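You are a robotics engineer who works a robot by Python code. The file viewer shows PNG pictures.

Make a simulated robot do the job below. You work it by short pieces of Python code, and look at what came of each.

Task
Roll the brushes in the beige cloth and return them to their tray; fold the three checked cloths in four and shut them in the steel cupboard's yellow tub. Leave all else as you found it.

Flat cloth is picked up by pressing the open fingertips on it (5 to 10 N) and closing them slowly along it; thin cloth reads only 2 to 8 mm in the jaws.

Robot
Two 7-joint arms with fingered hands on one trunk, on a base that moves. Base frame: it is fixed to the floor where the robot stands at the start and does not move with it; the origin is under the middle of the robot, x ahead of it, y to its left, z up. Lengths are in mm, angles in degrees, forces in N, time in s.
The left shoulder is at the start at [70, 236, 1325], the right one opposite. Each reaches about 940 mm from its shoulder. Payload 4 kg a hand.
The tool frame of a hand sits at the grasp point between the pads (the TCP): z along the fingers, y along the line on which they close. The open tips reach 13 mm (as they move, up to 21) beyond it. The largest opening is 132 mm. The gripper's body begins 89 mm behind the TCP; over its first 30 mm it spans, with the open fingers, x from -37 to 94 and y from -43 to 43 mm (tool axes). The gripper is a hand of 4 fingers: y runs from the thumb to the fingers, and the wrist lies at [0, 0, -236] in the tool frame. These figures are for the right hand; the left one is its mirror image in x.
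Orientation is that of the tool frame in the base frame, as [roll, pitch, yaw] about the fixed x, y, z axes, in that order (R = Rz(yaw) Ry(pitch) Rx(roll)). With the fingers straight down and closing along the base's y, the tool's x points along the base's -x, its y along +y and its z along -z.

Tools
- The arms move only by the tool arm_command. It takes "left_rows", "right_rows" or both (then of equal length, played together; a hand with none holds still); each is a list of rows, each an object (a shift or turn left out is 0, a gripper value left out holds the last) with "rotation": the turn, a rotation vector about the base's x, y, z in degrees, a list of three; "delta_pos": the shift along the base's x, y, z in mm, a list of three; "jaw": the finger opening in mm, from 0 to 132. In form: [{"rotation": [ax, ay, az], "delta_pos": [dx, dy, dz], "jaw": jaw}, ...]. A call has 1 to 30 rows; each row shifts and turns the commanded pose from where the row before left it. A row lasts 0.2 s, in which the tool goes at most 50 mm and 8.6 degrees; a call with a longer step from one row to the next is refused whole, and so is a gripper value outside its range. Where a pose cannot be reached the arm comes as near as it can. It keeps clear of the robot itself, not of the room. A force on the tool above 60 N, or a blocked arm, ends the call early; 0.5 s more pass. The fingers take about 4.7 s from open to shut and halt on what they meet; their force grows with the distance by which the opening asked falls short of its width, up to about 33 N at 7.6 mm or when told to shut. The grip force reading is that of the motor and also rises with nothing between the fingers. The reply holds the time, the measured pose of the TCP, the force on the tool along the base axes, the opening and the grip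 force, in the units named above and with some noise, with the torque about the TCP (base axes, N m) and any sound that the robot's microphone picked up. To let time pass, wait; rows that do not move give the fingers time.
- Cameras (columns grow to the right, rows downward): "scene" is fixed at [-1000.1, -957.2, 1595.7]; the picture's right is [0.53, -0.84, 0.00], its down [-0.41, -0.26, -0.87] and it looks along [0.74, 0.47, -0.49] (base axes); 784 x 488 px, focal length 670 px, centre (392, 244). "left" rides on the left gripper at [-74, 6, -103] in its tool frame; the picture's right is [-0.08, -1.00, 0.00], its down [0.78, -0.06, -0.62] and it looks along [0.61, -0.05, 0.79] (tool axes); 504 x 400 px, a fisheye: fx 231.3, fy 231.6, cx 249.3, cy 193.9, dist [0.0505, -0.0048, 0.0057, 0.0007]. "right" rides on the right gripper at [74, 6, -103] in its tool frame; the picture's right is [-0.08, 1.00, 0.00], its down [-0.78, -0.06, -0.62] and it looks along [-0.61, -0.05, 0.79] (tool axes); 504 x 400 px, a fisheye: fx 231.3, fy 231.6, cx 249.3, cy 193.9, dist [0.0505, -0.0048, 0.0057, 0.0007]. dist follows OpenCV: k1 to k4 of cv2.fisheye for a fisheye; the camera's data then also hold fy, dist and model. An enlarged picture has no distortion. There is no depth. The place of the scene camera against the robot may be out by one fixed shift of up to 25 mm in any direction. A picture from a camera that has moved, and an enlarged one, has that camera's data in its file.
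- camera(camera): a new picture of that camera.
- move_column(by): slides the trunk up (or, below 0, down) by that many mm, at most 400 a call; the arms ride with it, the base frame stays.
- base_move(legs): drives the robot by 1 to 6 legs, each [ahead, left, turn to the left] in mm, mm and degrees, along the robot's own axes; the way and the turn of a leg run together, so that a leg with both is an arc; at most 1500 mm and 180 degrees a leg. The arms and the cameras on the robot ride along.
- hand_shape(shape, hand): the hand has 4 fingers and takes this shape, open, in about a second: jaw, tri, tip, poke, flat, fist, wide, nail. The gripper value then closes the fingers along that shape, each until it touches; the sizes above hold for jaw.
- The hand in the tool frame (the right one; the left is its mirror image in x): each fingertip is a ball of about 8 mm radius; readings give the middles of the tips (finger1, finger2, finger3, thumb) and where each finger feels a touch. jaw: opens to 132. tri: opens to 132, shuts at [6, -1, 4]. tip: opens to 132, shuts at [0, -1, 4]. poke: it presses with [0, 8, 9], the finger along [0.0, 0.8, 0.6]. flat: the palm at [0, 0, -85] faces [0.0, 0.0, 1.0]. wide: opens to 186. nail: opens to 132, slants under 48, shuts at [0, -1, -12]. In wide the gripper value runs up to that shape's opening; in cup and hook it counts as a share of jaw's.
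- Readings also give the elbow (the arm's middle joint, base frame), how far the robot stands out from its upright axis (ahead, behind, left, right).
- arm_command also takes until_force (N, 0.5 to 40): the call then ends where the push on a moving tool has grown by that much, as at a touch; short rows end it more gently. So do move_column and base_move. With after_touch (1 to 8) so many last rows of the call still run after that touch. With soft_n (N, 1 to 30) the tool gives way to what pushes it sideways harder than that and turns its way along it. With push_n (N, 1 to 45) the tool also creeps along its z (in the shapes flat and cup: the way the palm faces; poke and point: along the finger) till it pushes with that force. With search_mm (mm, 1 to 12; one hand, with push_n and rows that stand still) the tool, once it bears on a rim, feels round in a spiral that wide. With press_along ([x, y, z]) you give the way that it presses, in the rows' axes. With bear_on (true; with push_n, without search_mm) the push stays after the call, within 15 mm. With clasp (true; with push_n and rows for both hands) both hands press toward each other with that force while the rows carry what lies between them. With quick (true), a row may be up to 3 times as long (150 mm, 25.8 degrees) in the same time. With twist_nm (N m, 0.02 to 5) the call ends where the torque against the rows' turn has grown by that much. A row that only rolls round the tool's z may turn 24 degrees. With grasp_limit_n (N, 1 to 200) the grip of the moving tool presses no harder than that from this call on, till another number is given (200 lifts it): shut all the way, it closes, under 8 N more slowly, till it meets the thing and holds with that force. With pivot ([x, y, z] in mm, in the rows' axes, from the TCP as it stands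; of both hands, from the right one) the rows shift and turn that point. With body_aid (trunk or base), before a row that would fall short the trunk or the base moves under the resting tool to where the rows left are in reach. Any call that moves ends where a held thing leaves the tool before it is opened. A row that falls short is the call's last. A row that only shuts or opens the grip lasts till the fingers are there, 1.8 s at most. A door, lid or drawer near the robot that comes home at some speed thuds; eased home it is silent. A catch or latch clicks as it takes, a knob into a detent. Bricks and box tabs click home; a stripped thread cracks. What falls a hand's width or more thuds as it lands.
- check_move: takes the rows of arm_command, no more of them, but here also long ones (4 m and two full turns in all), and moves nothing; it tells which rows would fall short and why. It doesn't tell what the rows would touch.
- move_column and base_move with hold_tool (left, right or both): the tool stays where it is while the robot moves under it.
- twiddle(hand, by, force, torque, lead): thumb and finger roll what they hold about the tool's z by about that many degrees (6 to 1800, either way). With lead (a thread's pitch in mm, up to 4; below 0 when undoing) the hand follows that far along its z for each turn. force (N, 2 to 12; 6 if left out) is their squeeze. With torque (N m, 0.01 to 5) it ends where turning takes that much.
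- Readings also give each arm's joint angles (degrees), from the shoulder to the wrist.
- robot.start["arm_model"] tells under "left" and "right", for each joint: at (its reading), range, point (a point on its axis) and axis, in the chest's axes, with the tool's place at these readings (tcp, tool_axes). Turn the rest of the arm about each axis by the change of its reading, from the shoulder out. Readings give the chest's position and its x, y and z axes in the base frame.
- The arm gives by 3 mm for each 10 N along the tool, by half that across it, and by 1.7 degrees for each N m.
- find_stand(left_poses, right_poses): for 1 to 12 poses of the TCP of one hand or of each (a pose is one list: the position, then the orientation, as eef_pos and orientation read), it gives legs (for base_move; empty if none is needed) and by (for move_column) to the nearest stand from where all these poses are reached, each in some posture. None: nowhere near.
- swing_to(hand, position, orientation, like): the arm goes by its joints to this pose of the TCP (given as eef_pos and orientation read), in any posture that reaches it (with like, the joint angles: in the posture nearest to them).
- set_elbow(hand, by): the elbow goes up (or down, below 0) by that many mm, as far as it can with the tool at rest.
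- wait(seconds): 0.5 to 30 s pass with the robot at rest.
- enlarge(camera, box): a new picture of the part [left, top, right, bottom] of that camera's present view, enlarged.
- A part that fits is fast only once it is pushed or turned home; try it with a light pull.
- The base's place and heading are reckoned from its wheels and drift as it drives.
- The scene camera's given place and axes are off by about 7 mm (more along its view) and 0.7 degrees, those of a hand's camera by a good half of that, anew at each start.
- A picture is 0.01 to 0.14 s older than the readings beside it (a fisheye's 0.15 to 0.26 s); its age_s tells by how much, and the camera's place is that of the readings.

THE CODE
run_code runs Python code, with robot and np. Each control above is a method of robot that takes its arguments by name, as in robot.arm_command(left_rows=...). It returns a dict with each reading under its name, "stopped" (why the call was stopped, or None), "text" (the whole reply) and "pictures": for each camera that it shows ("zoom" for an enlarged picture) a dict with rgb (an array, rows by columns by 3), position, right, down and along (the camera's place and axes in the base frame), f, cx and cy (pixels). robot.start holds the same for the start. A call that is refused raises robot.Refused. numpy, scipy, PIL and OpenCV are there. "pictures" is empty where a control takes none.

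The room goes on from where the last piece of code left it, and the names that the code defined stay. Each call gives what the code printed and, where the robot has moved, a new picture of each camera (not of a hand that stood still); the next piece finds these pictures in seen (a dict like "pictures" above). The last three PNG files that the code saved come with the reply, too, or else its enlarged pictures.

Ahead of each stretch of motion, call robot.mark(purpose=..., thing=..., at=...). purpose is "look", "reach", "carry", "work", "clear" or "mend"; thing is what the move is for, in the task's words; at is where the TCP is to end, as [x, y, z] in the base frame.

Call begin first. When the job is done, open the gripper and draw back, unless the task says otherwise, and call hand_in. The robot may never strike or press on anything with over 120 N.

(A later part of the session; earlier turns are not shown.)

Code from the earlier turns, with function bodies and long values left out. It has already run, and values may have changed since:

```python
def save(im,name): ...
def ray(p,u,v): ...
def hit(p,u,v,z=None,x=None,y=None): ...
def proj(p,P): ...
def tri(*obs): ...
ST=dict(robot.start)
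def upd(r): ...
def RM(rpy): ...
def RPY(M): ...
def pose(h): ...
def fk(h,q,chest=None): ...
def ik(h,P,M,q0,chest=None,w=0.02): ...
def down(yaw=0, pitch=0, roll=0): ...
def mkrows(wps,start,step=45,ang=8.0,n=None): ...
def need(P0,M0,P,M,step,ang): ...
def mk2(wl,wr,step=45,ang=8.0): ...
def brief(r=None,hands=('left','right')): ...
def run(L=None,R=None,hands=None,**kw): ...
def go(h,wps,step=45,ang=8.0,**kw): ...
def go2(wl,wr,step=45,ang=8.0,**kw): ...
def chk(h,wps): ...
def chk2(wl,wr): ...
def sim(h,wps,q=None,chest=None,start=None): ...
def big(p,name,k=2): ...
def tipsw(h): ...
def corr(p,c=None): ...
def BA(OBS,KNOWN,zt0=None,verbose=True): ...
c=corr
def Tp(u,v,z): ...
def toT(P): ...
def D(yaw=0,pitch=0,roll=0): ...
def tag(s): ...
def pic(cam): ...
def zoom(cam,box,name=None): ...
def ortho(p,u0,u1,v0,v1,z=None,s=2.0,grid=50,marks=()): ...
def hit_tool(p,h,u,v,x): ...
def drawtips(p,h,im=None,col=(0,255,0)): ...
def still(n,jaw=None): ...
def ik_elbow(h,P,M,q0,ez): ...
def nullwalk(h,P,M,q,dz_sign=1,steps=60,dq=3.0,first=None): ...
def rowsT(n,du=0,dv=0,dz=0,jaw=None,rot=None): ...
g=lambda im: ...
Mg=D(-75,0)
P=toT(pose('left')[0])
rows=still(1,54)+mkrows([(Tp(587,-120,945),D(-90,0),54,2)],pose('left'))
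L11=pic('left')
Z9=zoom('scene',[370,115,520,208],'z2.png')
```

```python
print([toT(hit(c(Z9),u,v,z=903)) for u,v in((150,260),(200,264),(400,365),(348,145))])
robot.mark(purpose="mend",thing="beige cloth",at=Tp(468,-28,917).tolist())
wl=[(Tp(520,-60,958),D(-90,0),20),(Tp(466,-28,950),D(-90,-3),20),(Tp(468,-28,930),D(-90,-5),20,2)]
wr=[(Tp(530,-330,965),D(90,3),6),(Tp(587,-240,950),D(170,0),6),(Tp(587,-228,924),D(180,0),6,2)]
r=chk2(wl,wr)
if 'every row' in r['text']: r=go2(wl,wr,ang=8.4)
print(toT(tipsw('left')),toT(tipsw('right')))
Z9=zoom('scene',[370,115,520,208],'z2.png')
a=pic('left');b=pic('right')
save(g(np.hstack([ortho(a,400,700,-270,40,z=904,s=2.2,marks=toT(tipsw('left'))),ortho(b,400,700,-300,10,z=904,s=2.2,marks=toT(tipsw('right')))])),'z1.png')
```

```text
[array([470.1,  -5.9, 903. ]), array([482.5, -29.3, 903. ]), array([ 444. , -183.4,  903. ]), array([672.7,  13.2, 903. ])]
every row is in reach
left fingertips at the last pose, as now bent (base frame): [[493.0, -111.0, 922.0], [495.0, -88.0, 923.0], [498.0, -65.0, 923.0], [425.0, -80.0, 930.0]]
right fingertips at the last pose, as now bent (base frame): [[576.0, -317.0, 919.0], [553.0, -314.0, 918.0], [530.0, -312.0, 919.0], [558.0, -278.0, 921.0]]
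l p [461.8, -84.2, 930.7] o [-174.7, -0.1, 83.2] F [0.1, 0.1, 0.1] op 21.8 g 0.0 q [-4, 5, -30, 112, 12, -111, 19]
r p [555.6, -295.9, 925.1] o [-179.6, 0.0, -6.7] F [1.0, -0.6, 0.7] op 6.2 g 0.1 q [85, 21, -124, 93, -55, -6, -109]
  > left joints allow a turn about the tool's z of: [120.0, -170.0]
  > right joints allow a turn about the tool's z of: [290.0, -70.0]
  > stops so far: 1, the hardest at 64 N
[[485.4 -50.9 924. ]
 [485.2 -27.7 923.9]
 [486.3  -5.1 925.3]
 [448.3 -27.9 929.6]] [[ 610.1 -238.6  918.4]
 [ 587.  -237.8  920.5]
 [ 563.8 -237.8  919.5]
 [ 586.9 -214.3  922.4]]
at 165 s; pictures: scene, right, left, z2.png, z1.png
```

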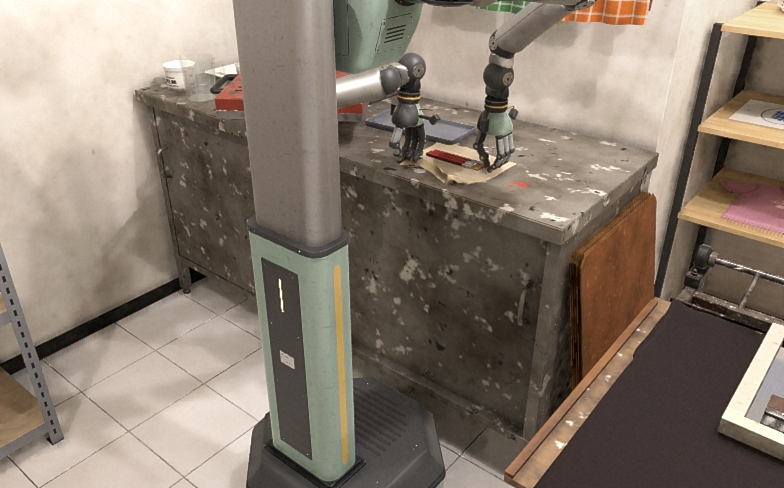

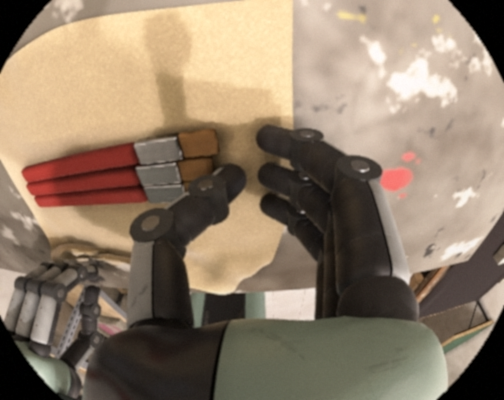

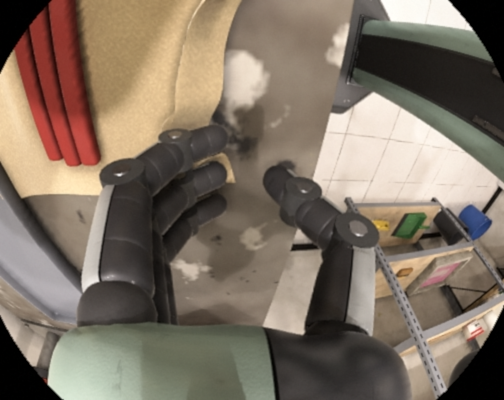

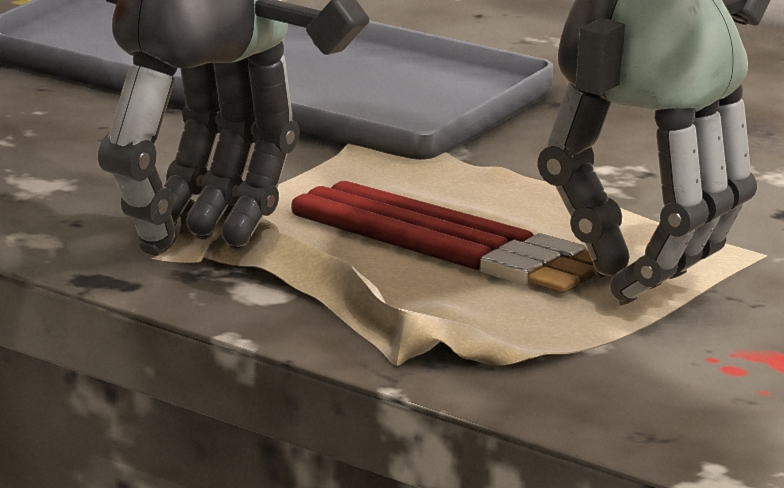

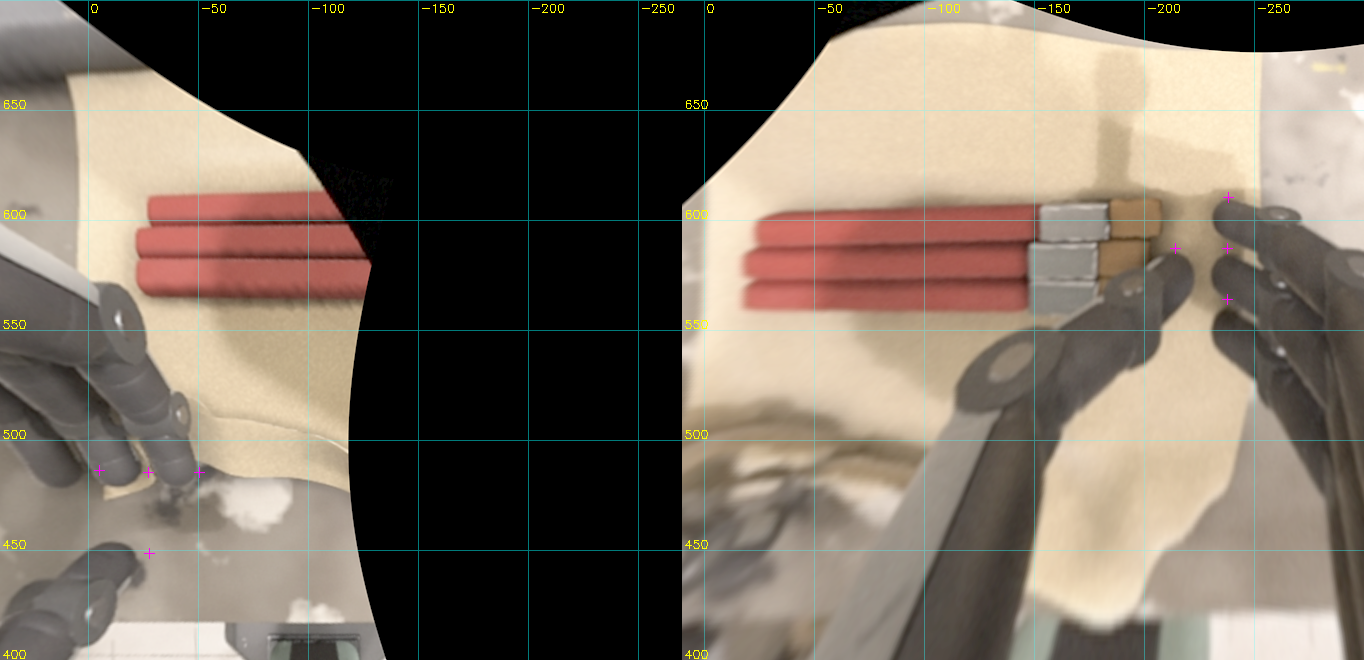

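```python
r=go2([(Tp(473,-33,921),D(-90,-5),None,2)],[(Tp(587,-231,918),D(180,0),None,2)])
r=run(still(3),still(3),push_n=4)
print(toT(tipsw('left')))
r=run(rowsT(6,du=-55,dv=3),still(6),push_n=4)
Z9=zoom('scene',[370,115,520,208],'z2.png')
```

```text
l p [465.6, -89.5, 921.2] o [-174.7, -0.1, 83.2] F [0.2, 0.3, 0.3] op 21.8 g 0.1 q [-4, 4, -30, 110, 12, -109, 19]
r p [554.7, -300.5, 917.7] o [179.7, 0.2, -7.2] F [0.5, -0.9, 0.5] op 6.2 g 0.1 q [84, 21, -124, 92, -55, -6, -109]
  > left joints allow a turn about the tool's z of: [120.0, -180.0]
  > right joints allow a turn about the tool's z of: [290.0, -70.0]
  > stops so far: 1, the hardest at 64 N
l p [465.7, -89.3, 917.0] o [-174.7, -0.1, 83.2] F [0.0, 0.1, 2.2] op 22.0 g 0.2 q [-4, 4, -30, 109, 12, -108, 19]
r p [554.5, -300.4, 917.0] o [179.7, 0.0, -7.2] F [1.2, -1.3, 3.2] op 6.5 g 0.0 q [84, 21, -124, 92, -54, -7, -109]
  > left joints allow a turn about the tool's z of: [120.0, -180.0]
  > right joints allow a turn about the tool's z of: [300.0, -70.0]
  > stops so far: 1, the hardest at 64 N
[[489.9 -55.5 910.3]
 [489.7 -32.3 910.2]
 [489.4  -9.8 911.2]
 [452.8 -32.5 915.9]]
l p [411.2, -79.6, 917.7] o [-174.9, -0.1, 83.2] F [0.8, 0.1, 2.1] op 21.5 g 0.1 q [-11, 9, -34, 117, 12, -108, 23]
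r p [554.8, -299.0, 916.6] o [179.7, 0.1, -7.2] F [0.4, -0.2, 6.1] op 6.5 g 0.1 q [84, 20, -124, 92, -54, -7, -109]
  > left joints allow a turn about the tool's z of: [160.0, -170.0]
  > right joints allow a turn about the tool's z of: [300.0, -70.0]
  > stops so far: 1, the hardest at 64 N
at 169 s; pictures: scene, right, left, z2.png
```

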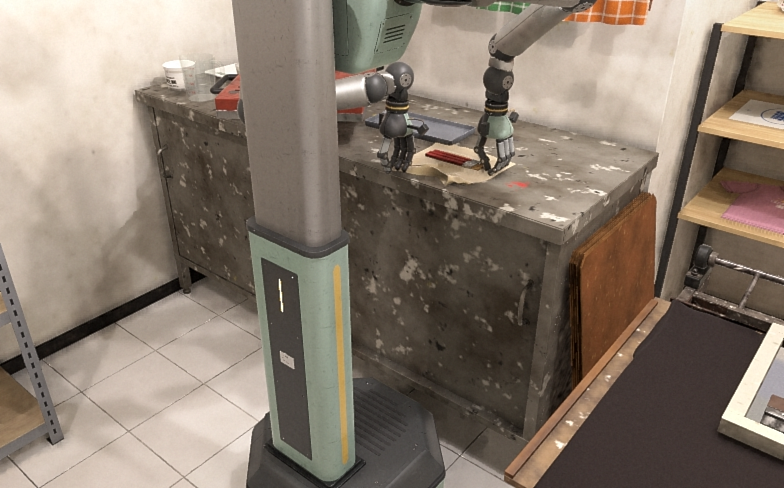

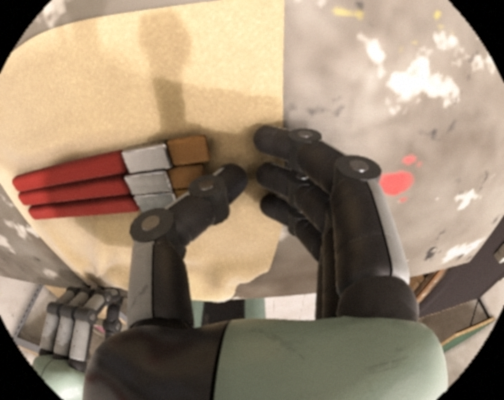

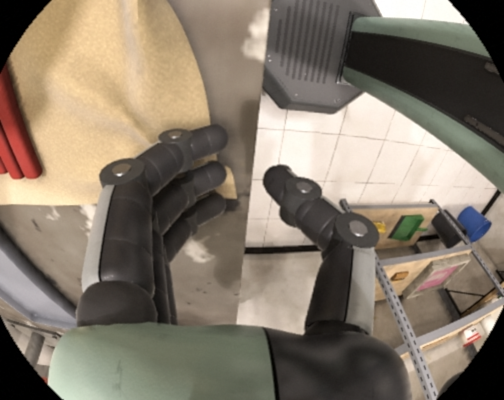

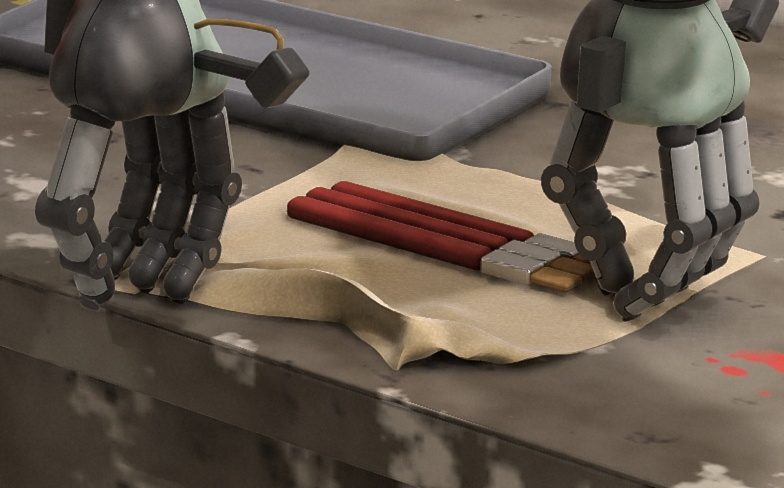

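```python
robot.mark(purpose="work",thing="beige cloth",at=Tp(587,-306,917).tolist())
r=upd(robot.base_move(legs=[[0,-75,0]]));brief(r)
print(ST['robot x, y, heading'],toT(pose('left')[0]),toT(pose('right')[0]))
Z9=zoom('scene',[385,115,545,215],'z2.png')
```

```text
l p [401.8, -153.7, 917.5] o [-174.8, -0.2, 83.3] F [0.3, 0.0, 1.0] op 22.0 g 0.1 q [-11, 8, -34, 117, 12, -108, 23]
r p [546.0, -373.6, 917.0] o [-180.0, 0.0, -7.1] F [0.9, -0.7, 6.7] op 5.8 g 0.1 q [84, 21, -124, 92, -54, -6, -109]
  > stops so far: 1, the hardest at 64 N
[79.8, -191.2, -7.1] [ 417.4 -104.3  917.5] [ 586.9 -305.3  917. ]
at 171 s; pictures: scene, right, left, z2.png
```

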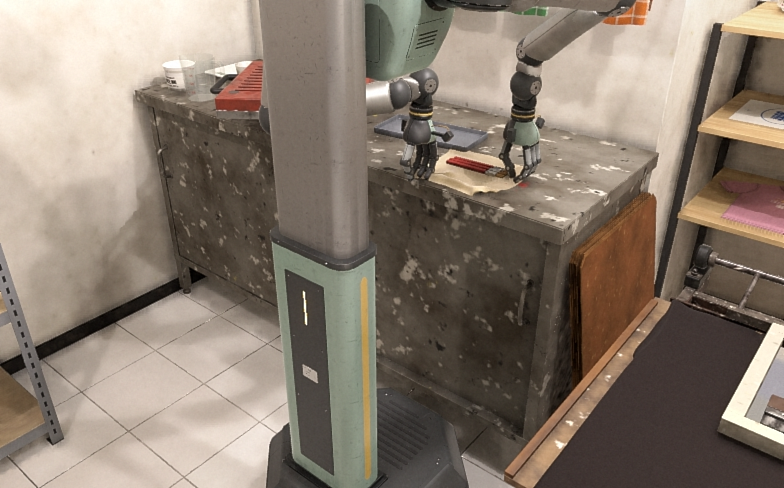

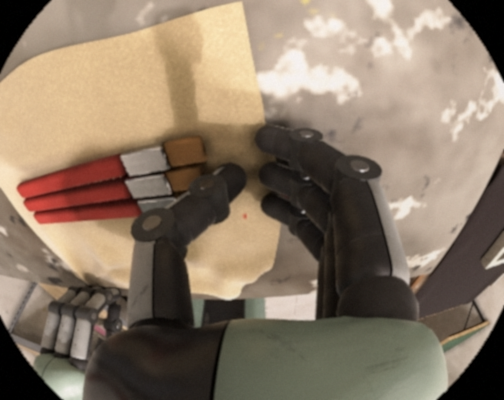

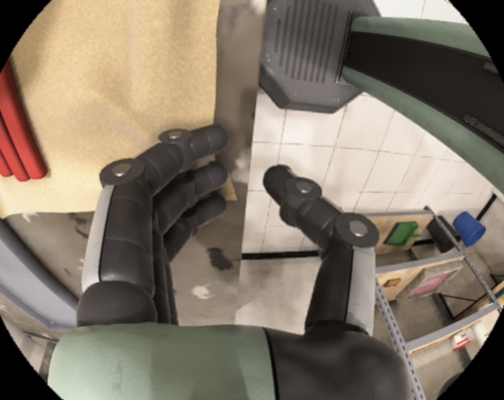

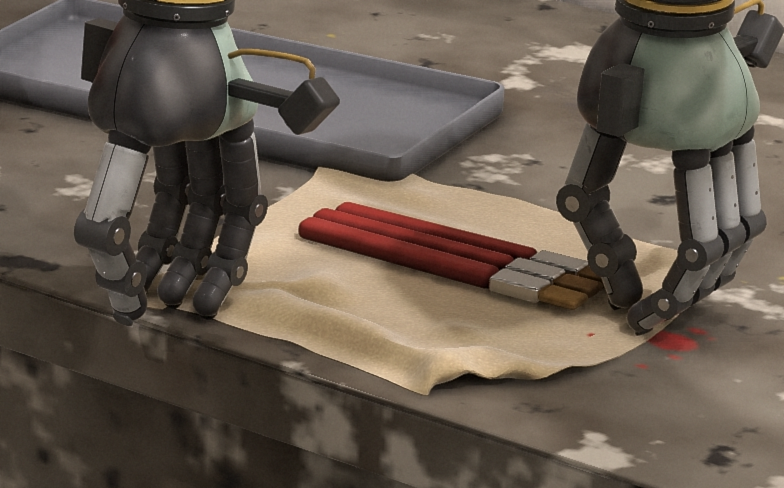

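```python
print('tray nr',toT(hit(c(Z9),390,163,z=920)),'fr',toT(hit(c(Z9),503,88,z=920)),'was (696,-42),(842,-22)')
Z10=zoom('scene',[365,100,495,181],'z2.png')
a=zoom('left',[0,150,140,330],'z1.png')
print('cloth',toT(hit(c(Z9),318,168,z=903)),toT(hit(c(Z9),413,175,z=903)),toT(hit(c(Z9),428,394,z=903)))
im=drawtips(c(Z9),'left');im=drawtips(c(Z9),'right',im);save(im,'z3.png')
```

```text
tray nr [ 648.6 -100.7  920. ] fr [797.8 -83.6 920. ] was (696,-42),(842,-22)
cloth [652.1 -48.6 903. ] [678.4 -98.  903. ] [ 430.1 -271.1  903. ]
at 171 s; pictures: z2.png, z1.png, z3.png
```

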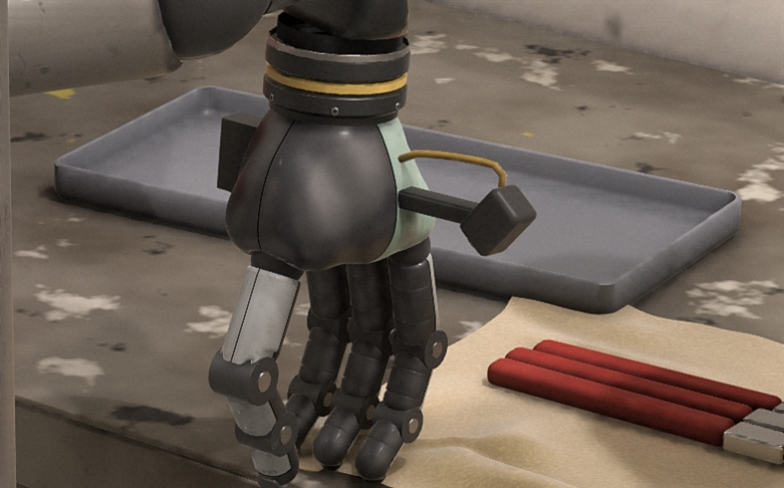

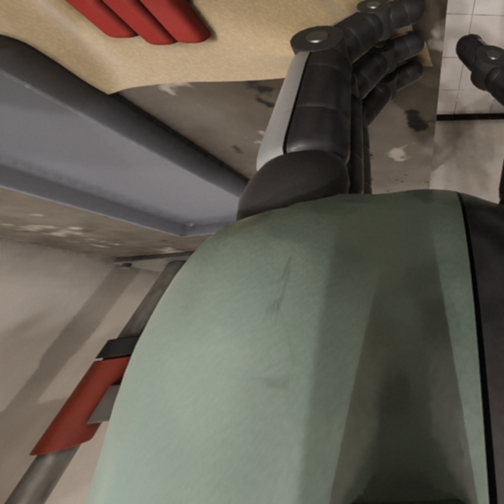

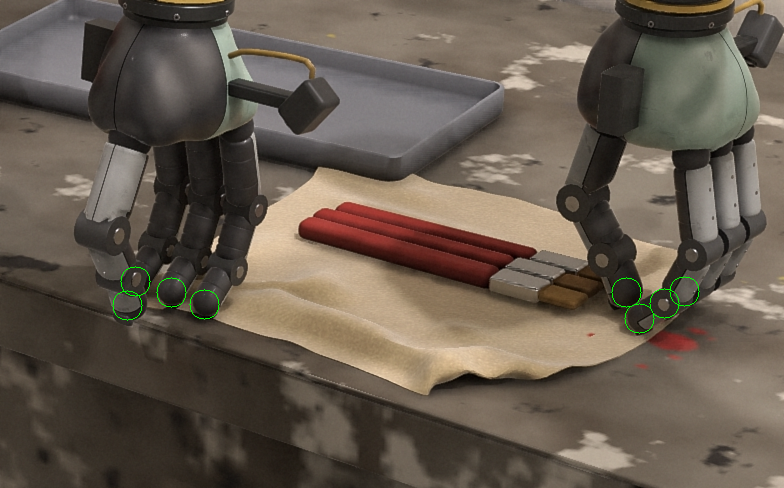

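```python
print([toT(hit(c(Z10),u,v,z=920)) for u,v in((55,165),(207,88),(606,288),(740,196))])
robot.mark(purpose="mend",thing="tray",at=Tp(722,-92,921).tolist())
wl=[(Tp(425,-100,945),D(-88,0),22,2),(Tp(560,-85,965),D(-50,3),24),(Tp(705,-92,958),D(4,3),24),(Tp(722,-92,945),D(7,0),24,2)]
r=chk('left',wl+[(Tp(722,-92,920),None),(Tp(769,-32,926),None)])
if 'every row' in r['text']: r=go('left',wl,step=40)
L11=pic('left');save(ortho(L11,600,880,-200,100,z=920,s=2.5,marks=toT(tipsw('left'))),'z1.png');print(toT(tipsw('left')))
Z10=zoom('scene',[365,90,515,183],'z2.png')
```

```text
[array([619.4, 209.9, 920. ]), array([763.3, 226.6, 920. ]), array([ 654.3, -100. ,  920. ]), array([801.7, -81.3, 920. ])]
every row is in reach
left fingertips at the last pose, as now bent (base frame): [[783.0, -105.0, 921.0], [760.0, -105.0, 921.0], [737.0, -105.0, 921.0], [760.0, -143.0, 923.0]]
l p [706.6, -177.6, 944.3] o [179.9, 0.0, -179.9] F [-1.3, 1.1, 1.2] op 25.0 g 0.0 q [32, -8, -21, 64, 38, -98, 82]
  > left joints allow a turn about the tool's z of: [360.0, -90.0]
  > stops so far: 1, the hardest at 64 N
[[ 742.6  -68.6  939.2]
 [ 720.3  -71.8  939.7]
 [ 697.8  -73.7  939. ]
 [ 726.1 -112.6  941.2]]
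at 175 s; pictures: scene, left, z1.png, z2.png
```

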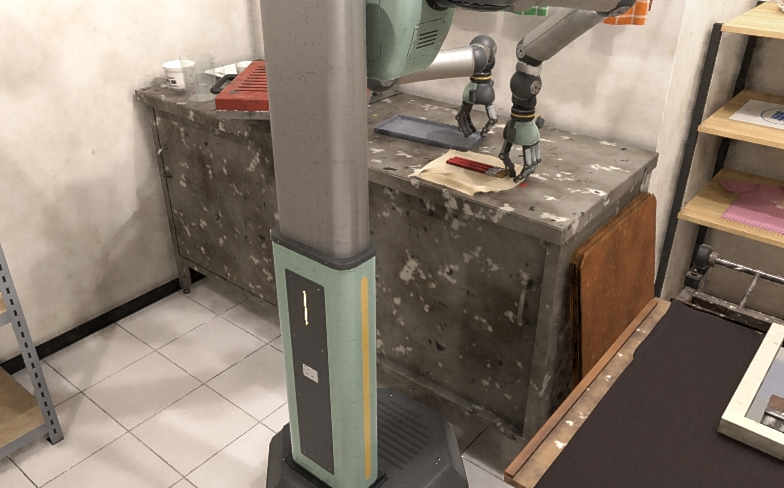

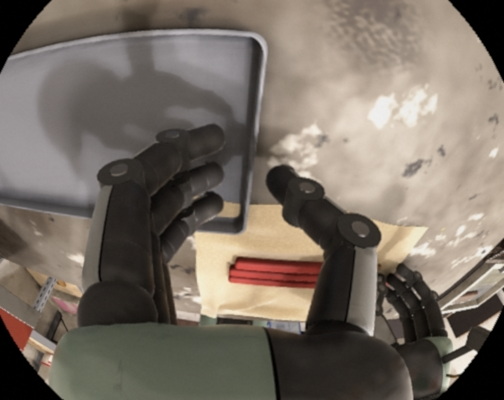

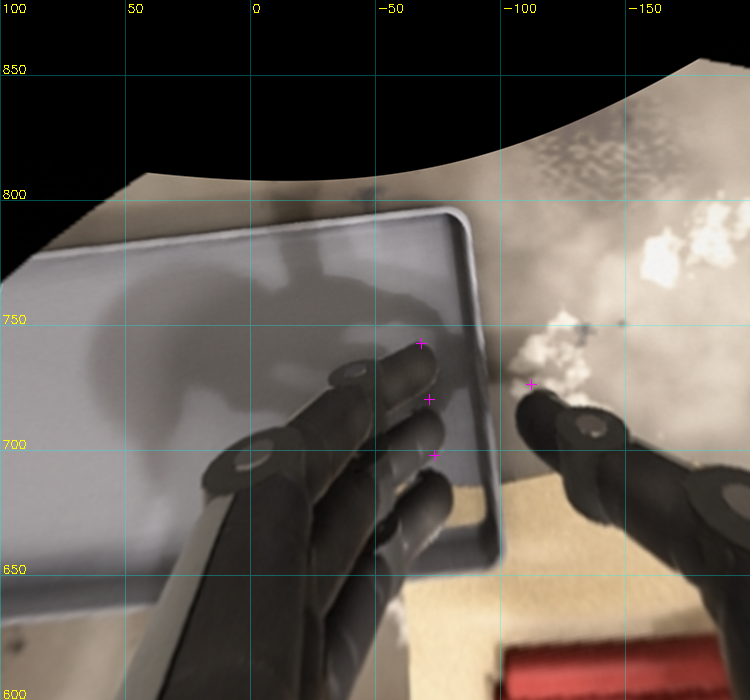

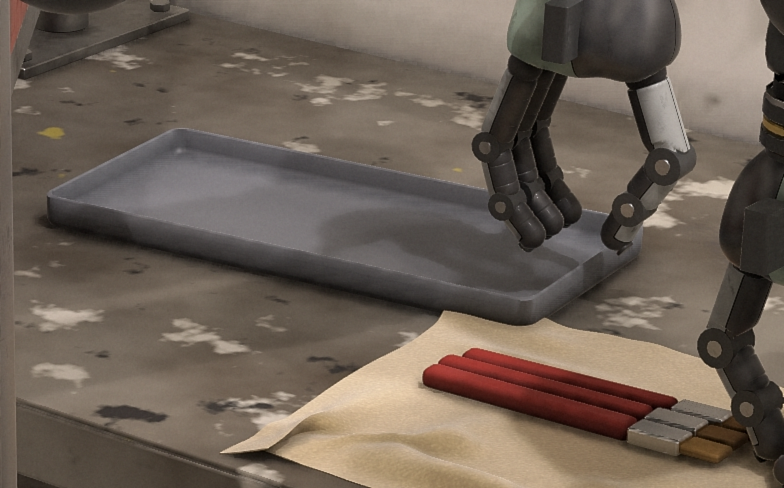

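```python
r=go('left',[(Tp(724,-94,921),D(7,0),24,4)])
r=run(L=still(2,0),grasp_limit_n=15)
r=run(R=still(2),push_n=9,bear_on=True)
r=run(L=rowsT(5,du=14,dv=28,dz=1),until_force=4,hands=['left','right'])
print(toT(pose('left')[0]))
Z10=zoom('scene',[365,90,535,196],'z2.png')
```

```text
l p [707.0, -180.6, 921.5] o [179.9, 0.0, -179.9] F [-1.5, 0.7, 0.9] op 25.0 g 0.1 q [32, -10, -19, 60, 37, -93, 81]
  > left joints allow a turn about the tool's z of: [360.0, -60.0]
  > stops so far: 1, the hardest at 64 N
l p [707.0, -180.5, 921.2] o [179.8, 0.0, -179.9] F [-1.1, 1.1, 1.1] op 0.5 g 15.1 q [32, -10, -19, 60, 37, -93, 81]
  > left joints allow a turn about the tool's z of: [360.0, -60.0]
  > stops so far: 1, the hardest at 64 N
r p [547.0, -372.1, 916.4] o [179.8, 0.0, -7.1] F [0.0, -1.2, 10.1] op 7.0 g 0.0 q [84, 20, -124, 92, -54, -7, -109]
  > right joints allow a turn about the tool's z of: [300.0, -70.0]
  > stops so far: 1, the hardest at 64 N
l p [724.7, -154.6, 922.2] o [179.9, 0.1, -179.7] F [-1.1, -2.9, -0.2] op 0.0 g 15.1 q [34, -9, -15, 57, 35, -92, 79]
r p [547.6, -371.1, 917.3] o [180.0, 0.0, -7.1] F [0.9, 0.6, 7.9] op 4.5 g 0.1 q [84, 20, -124, 92, -54, -7, -109]
  > left joints allow a turn about the tool's z of: [360.0, -80.0]
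  > stops so far: 1, the hardest at 64 N
[738.  -66.4 922.2]
at 181 s; pictures: scene, left, z2.png
```

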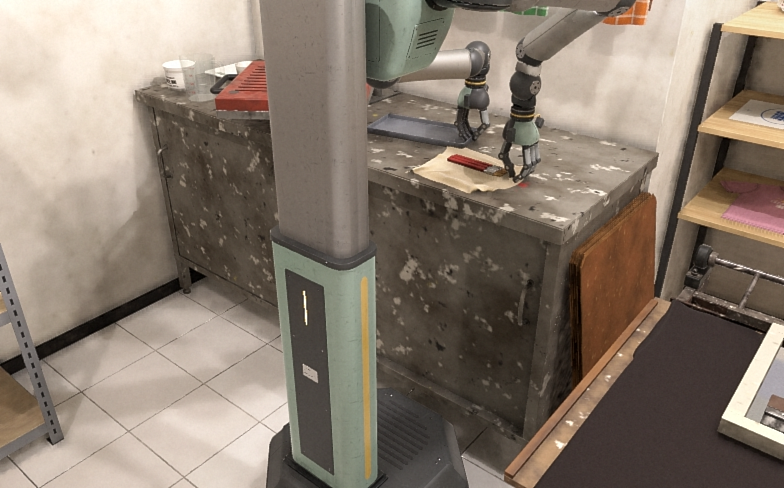

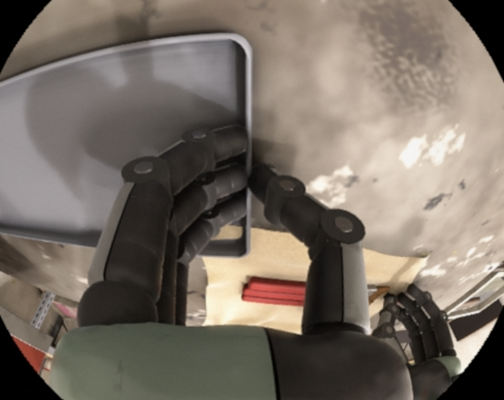

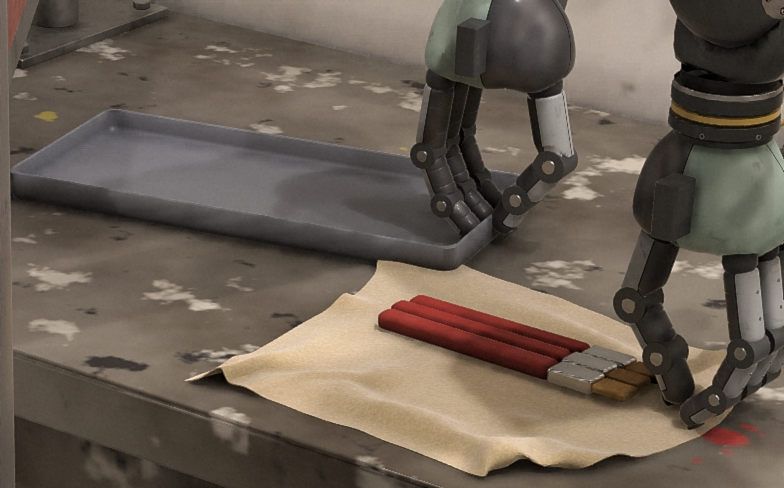

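```python
robot.mark(purpose="reach",thing="beige cloth",at=Tp(680,-125,916).tolist())
r=run(L=rowsT(2,du=-2,dv=-5)+still(1,24))
wl=[(Tp(736,-72,945),D(7,0),40,2),(Tp(685,-122,945),D(2,2),40,4)]
wr=[(Tp(590,-303,942),D(180,0),40,2),(Tp(655,-268,942),D(180,0),40,4)]
r=chk2(wl,wr)
if 'every row' in r['text']: r=go2(wl,wr)
Z10=zoom('scene',[385,105,555,211],'z2.png')
a=pic('left');b=pic('right')
save(np.hstack([ortho(a,500,780,-280,20,z=904,s=2.2,marks=toT(tipsw('left'))),ortho(b,500,780,-380,-80,z=904,s=2.2,marks=toT(tipsw('right')))]),'z1.png')
print(toT(tipsw('left')),toT(tipsw('right')))
```

```text
l p [721.8, -158.4, 922.1] o [179.9, 0.0, -179.9] F [-0.3, -0.1, -0.3] op 22.8 g 0.2 q [33, -9, -16, 58, 35, -92, 80]
  > left joints allow a turn about the tool's z of: [360.0, -80.0]
  > stops so far: 1, the hardest at 64 N
every row is in reach
left fingertips at the last pose, as now bent (base frame): [[690.0, -186.0, 941.0], [667.0, -185.0, 940.0], [644.0, -182.0, 940.0], [664.0, -225.0, 942.0]]
right fingertips at the last pose, as now bent (base frame): [[638.0, -359.0, 933.0], [615.0, -357.0, 933.0], [593.0, -354.0, 933.0], [618.0, -333.0, 934.0]]
l p [665.1, -203.8, 944.8] o [-179.6, 2.1, 175.2] F [0.1, -0.1, -0.5] op 38.5 g 0.0 q [26, -6, -29, 74, 40, -100, 81]
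r p [617.0, -346.2, 938.4] o [179.8, 0.2, -6.6] F [0.6, -0.8, 0.2] op 39.0 g 0.0 q [86, 12, -122, 77, -57, 3, -114]
  > left joints allow a turn about the tool's z of: [350.0, -130.0]
  > right joints allow a turn about the tool's z of: [300.0, -70.0]
  > stops so far: 1, the hardest at 64 N
[[ 706.1  -94.   940.4]
 [ 683.9  -94.8  940.1]
 [ 660.9  -95.4  938.6]
 [ 685.4 -151.5  941.2]] [[ 677.9 -297.7  933. ]
 [ 654.6 -296.9  933.4]
 [ 631.  -297.9  933.2]
 [ 654.7 -240.8  933.9]]
at 184 s; pictures: scene, right, left, z2.png, z1.png
```

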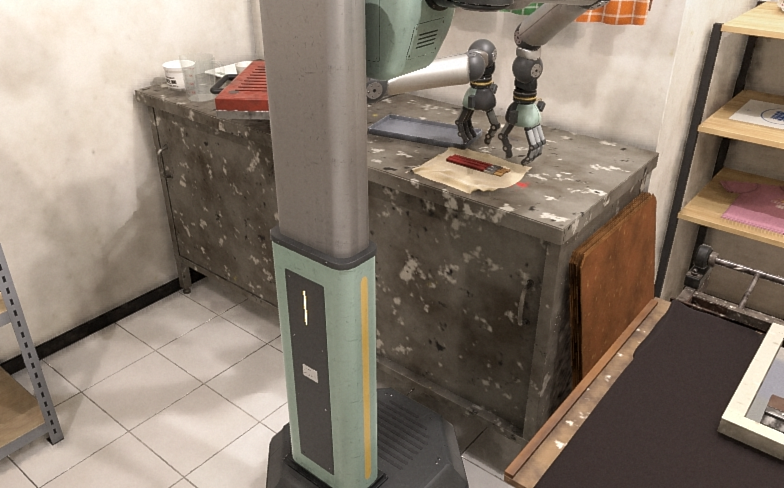

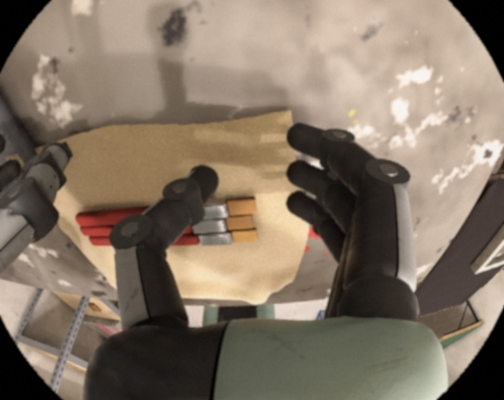

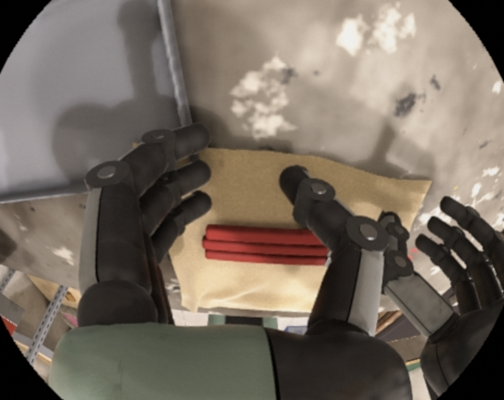

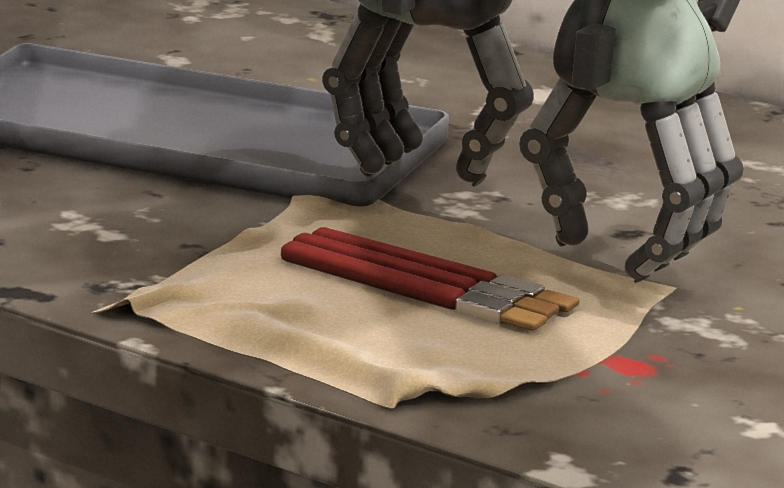

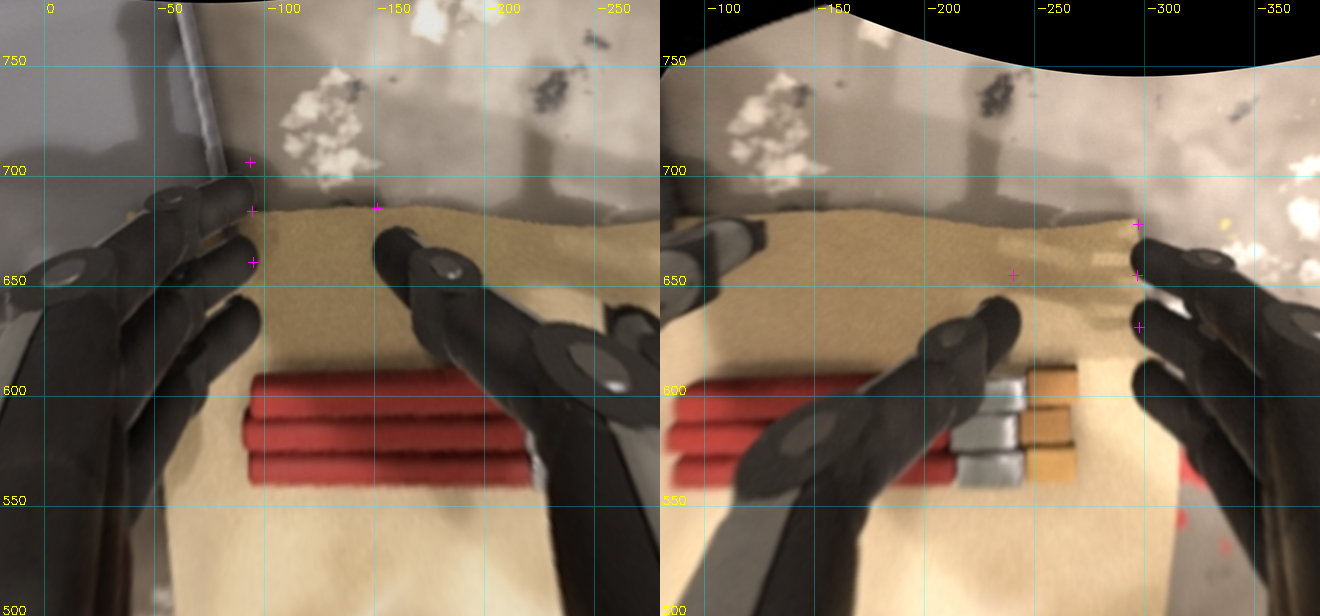

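```python
r=go('left',[(Tp(670,-123,932),D(0,0),37,2),(Tp(670,-123,919),D(0,0),37,2)])
r=run(L=still(4),push_n=8)
print(toT(pose('left')[0]))
r=run(L=still(7,0)+still(3,0),push_n=8,grasp_limit_n=20)
print(ST['left_fingertips'])
robot.mark(purpose="work",thing="beige cloth",at=Tp(660,-110,960).tolist())
r=run(L=rowsT(3,du=-3,dv=5,dz=25))
Z10=zoom('scene',[385,105,555,211],'z2.png')
```

```text
l p [650.9, -203.4, 919.9] o [179.5, 0.0, 173.1] F [-0.3, -1.5, 2.0] op 36.2 g 0.1 q [24, -7, -28, 72, 39, -98, 80]
  > left joints allow a turn about the tool's z of: [350.0, -90.0]
  > stops so far: 1, the hardest at 64 N
l p [650.6, -203.3, 917.1] o [179.3, 0.0, 173.1] F [-0.4, -2.0, 6.8] op 37.0 g 0.0 q [24, -7, -28, 71, 39, -98, 80]
  > left joints allow a turn about the tool's z of: [350.0, -70.0]
  > stops so far: 1, the hardest at 64 N
[ 670.3 -123.7  917.1]
l p [650.9, -203.1, 916.2] o [179.5, 0.1, 173.0] F [0.7, -0.8, 7.1] op 0.0 g 20.2 q [24, -7, -28, 71, 39, -97, 79]
  > left joints allow a turn about the tool's z of: [360.0, -70.0]
  > stops so far: 1, the hardest at 64 N
[[-22.4, -8.1, 0.3], [-0.4, 10.9, 5.4], [22.1, -6.7, 0.1], [0.0, -6.9, 2.5]]
l p [647.5, -197.5, 937.8] o [179.7, 0.0, 173.1] F [-0.1, 0.0, -0.4] op 0.0 g 14.0 q [24, -5, -30, 76, 40, -102, 80]
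  > left joints allow a turn about the tool's z of: [170.0, -130.0]
  > stops so far: 1, the hardest at 64 N
at 192 s; pictures: scene, left, z2.png
```

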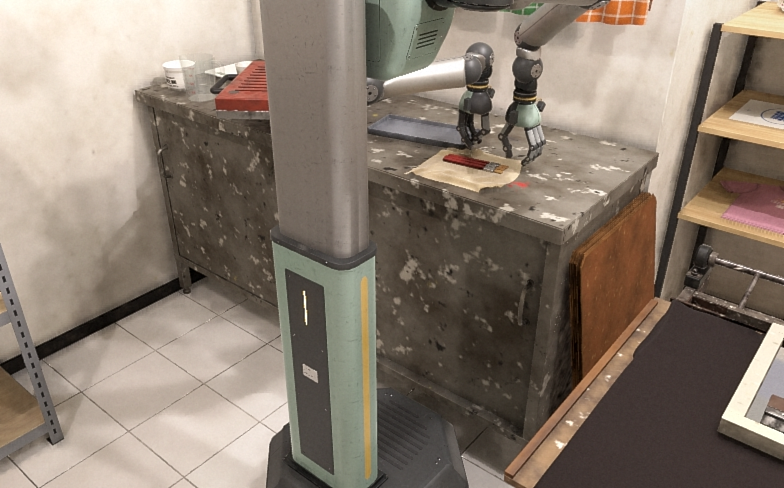

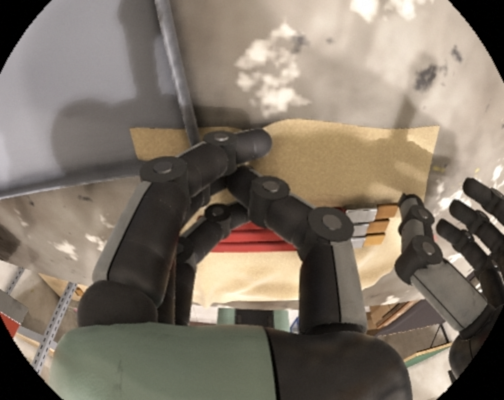

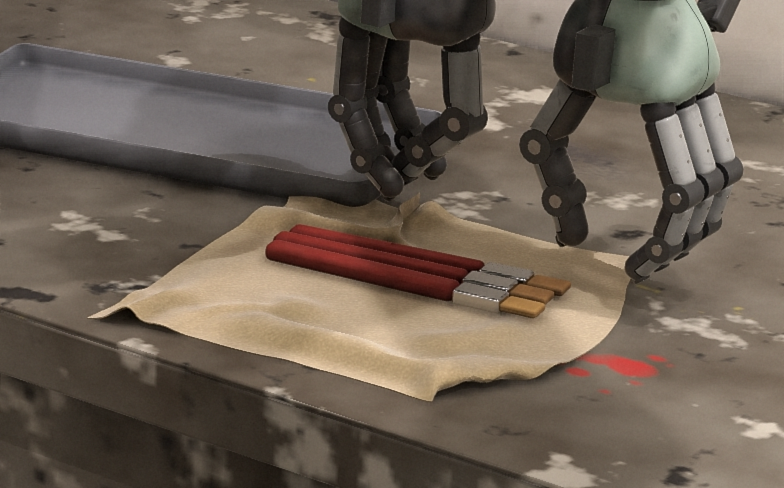

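```python
r=run(L=rowsT(4,du=-4,dv=16,dz=24),until_force=4)
print(toT(pose('left')[0]),ST['left_fingertips'])
Z10=zoom('scene',[385,95,535,189],'z2.png')
a=zoom('left',[80,70,300,270],'z1.png')
```

```text
l p [645.9, -180.7, 961.8] o [179.7, 0.0, 173.1] F [0.0, -0.1, 0.0] op 0.0 g 3.2 q [24, -1, -31, 81, 40, -107, 80]
  > left joints allow a turn about the tool's z of: [140.0, -120.0]
  > stops so far: 1, the hardest at 64 N
[ 662.9 -101.8  961.8] [[-23.2, 2.0, 3.6], [0.0, 9.4, 6.8], [23.9, 1.6, 3.5], [0.2, -4.7, 1.2]]
at 195 s; pictures: scene, left, z2.png, z1.png
```

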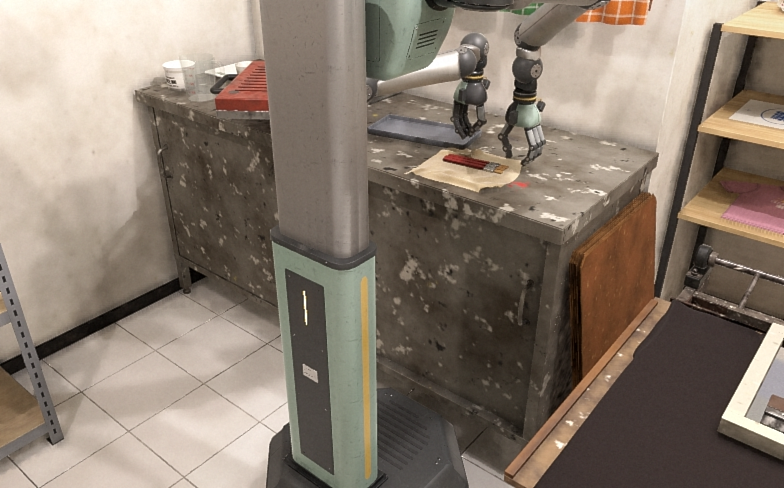

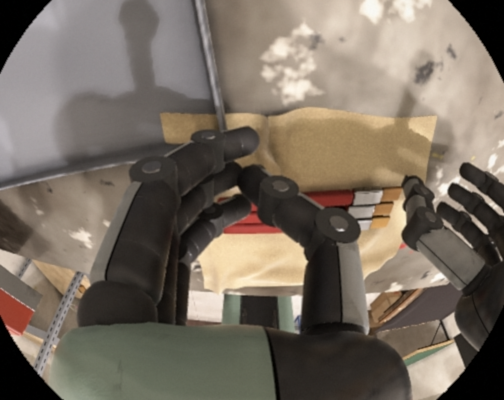

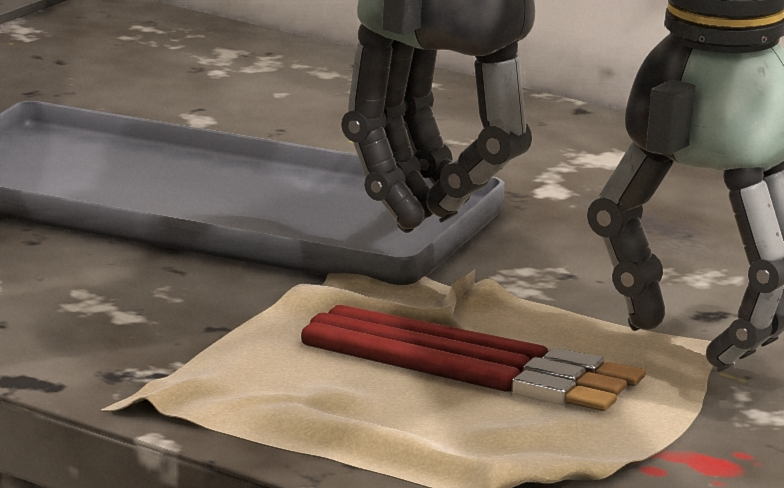

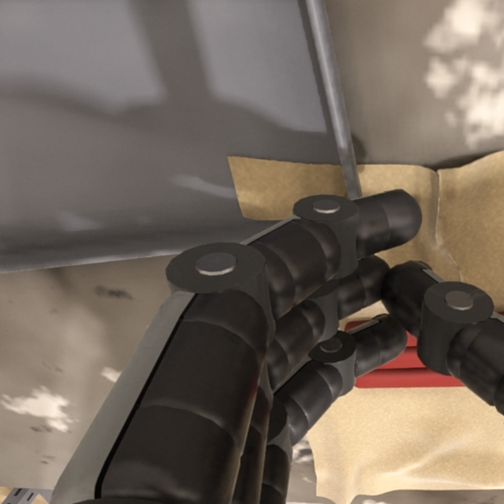

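```python
robot.mark(purpose="mend",thing="beige cloth",at=Tp(667,-126,916).tolist())
rows=mkrows([(Tp(667,-127,945),D(0,0),42,3)],pose('left'))+still(1,42)+mkrows([(Tp(667,-127,920),D(0,0),42,3)],(Tp(667,-127,945),D(0,0)))
r=run(L=rows)
print(toT(tipsw('left')))
r=run(L=still(4),push_n=9)
r=run(L=rowsT(7,dv=8,jaw=0)+still(3,0),push_n=9,grasp_limit_n=30)
print(ST['left_fingertips'])
a=zoom('left',[160,90,340,260],'z1.png')
Z10=zoom('scene',[425,110,535,178],'z2.png')
```

```text
l p [646.9, -207.3, 920.5] o [180.0, 0.1, 173.0] F [0.1, -1.0, 1.6] op 42.2 g 0.1 q [24, -7, -28, 72, 40, -98, 80]
  > left joints allow a turn about the tool's z of: [350.0, -90.0]
  > stops so far: 1, the hardest at 64 N
[[ 690.   -99.7  915.6]
 [ 666.8 -100.   915.3]
 [ 644.1  -98.9  915.4]
 [ 666.2 -157.6  917.3]]
l p [646.6, -207.8, 917.3] o [179.7, 0.2, 173.1] F [-0.4, -1.6, 6.4] op 42.2 g 0.1 q [24, -7, -28, 72, 40, -98, 80]
  > left joints allow a turn about the tool's z of: [350.0, -70.0]
  > stops so far: 1, the hardest at 64 N
l p [647.9, -199.4, 916.6] o [-179.9, 0.2, 173.0] F [0.1, 0.1, 8.1] op 0.0 g 14.5 q [23, -7, -27, 72, 40, -98, 78]
  > left joints allow a turn about the tool's z of: [350.0, -70.0]
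  > stops so far: 1, the hardest at 64 N
[[-22.7, -0.3, 5.7], [0.4, 5.0, 6.3], [22.6, 4.6, 6.1], [0.2, -13.2, 4.2]]
at 200 s; pictures: scene, left, z1.png, z2.png
```

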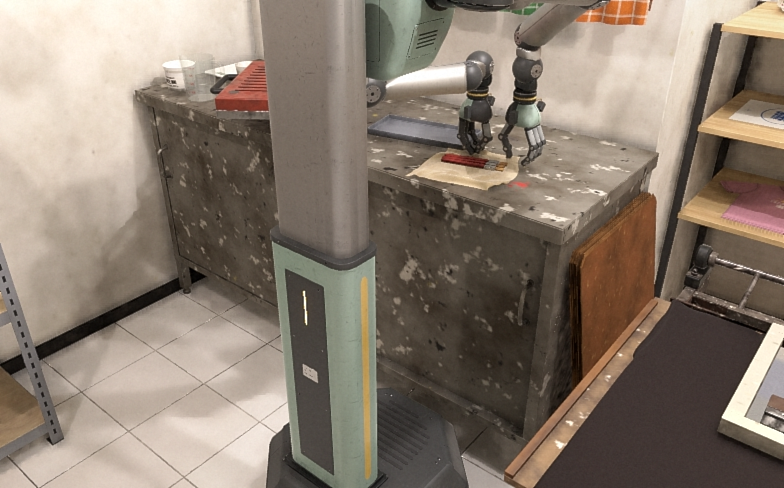

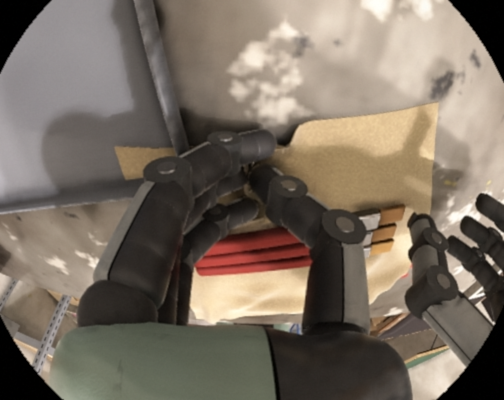

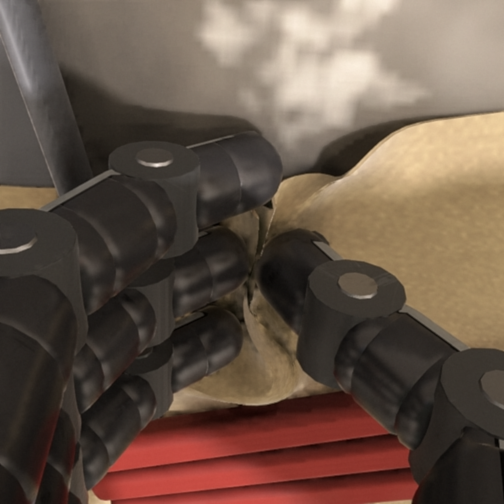

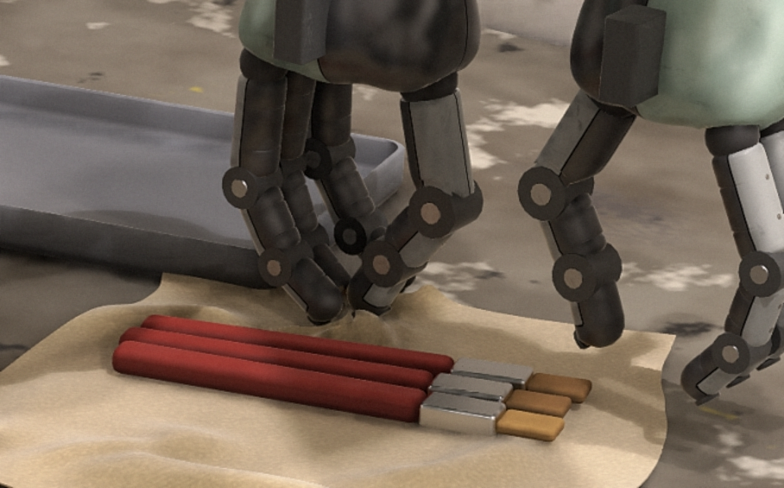

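```python
robot.mark(purpose="work",thing="beige cloth",at=Tp(662,-102,955).tolist())
r=run(L=still(2,0)+rowsT(5,du=-1,dv=6,dz=22))
Z10=zoom('scene',[425,105,535,173],'z1.png')
if ST['left_gripper_force']>12:
    r=run(L=rowsT(4,du=-3,dv=14,dz=18),until_force=4)
Z10=zoom('scene',[425,105,535,173],'z2.png')
print(ST['left_fingertips'])
```

```text
l p [646.5, -192.9, 934.4] o [-179.9, 0.2, 173.1] F [0.1, -0.2, -0.4] op 0.0 g 13.6 q [23, -5, -29, 76, 40, -102, 79]
  > left joints allow a turn about the tool's z of: [180.0, -130.0]
  > stops so far: 1, the hardest at 64 N
l p [645.8, -177.6, 951.9] o [-179.9, 0.1, 173.1] F [-0.2, 0.2, -0.7] op 0.0 g 13.5 q [23, -2, -30, 81, 40, -105, 79]
  > left joints allow a turn about the tool's z of: [150.0, -120.0]
  > stops so far: 1, the hardest at 64 N
[[-23.4, -7.0, 2.0], [-0.3, 13.4, 9.3], [22.9, -3.9, 1.8], [0.1, 0.1, -1.6]]
at 204 s; pictures: scene, left, z1.png, z2.png
```

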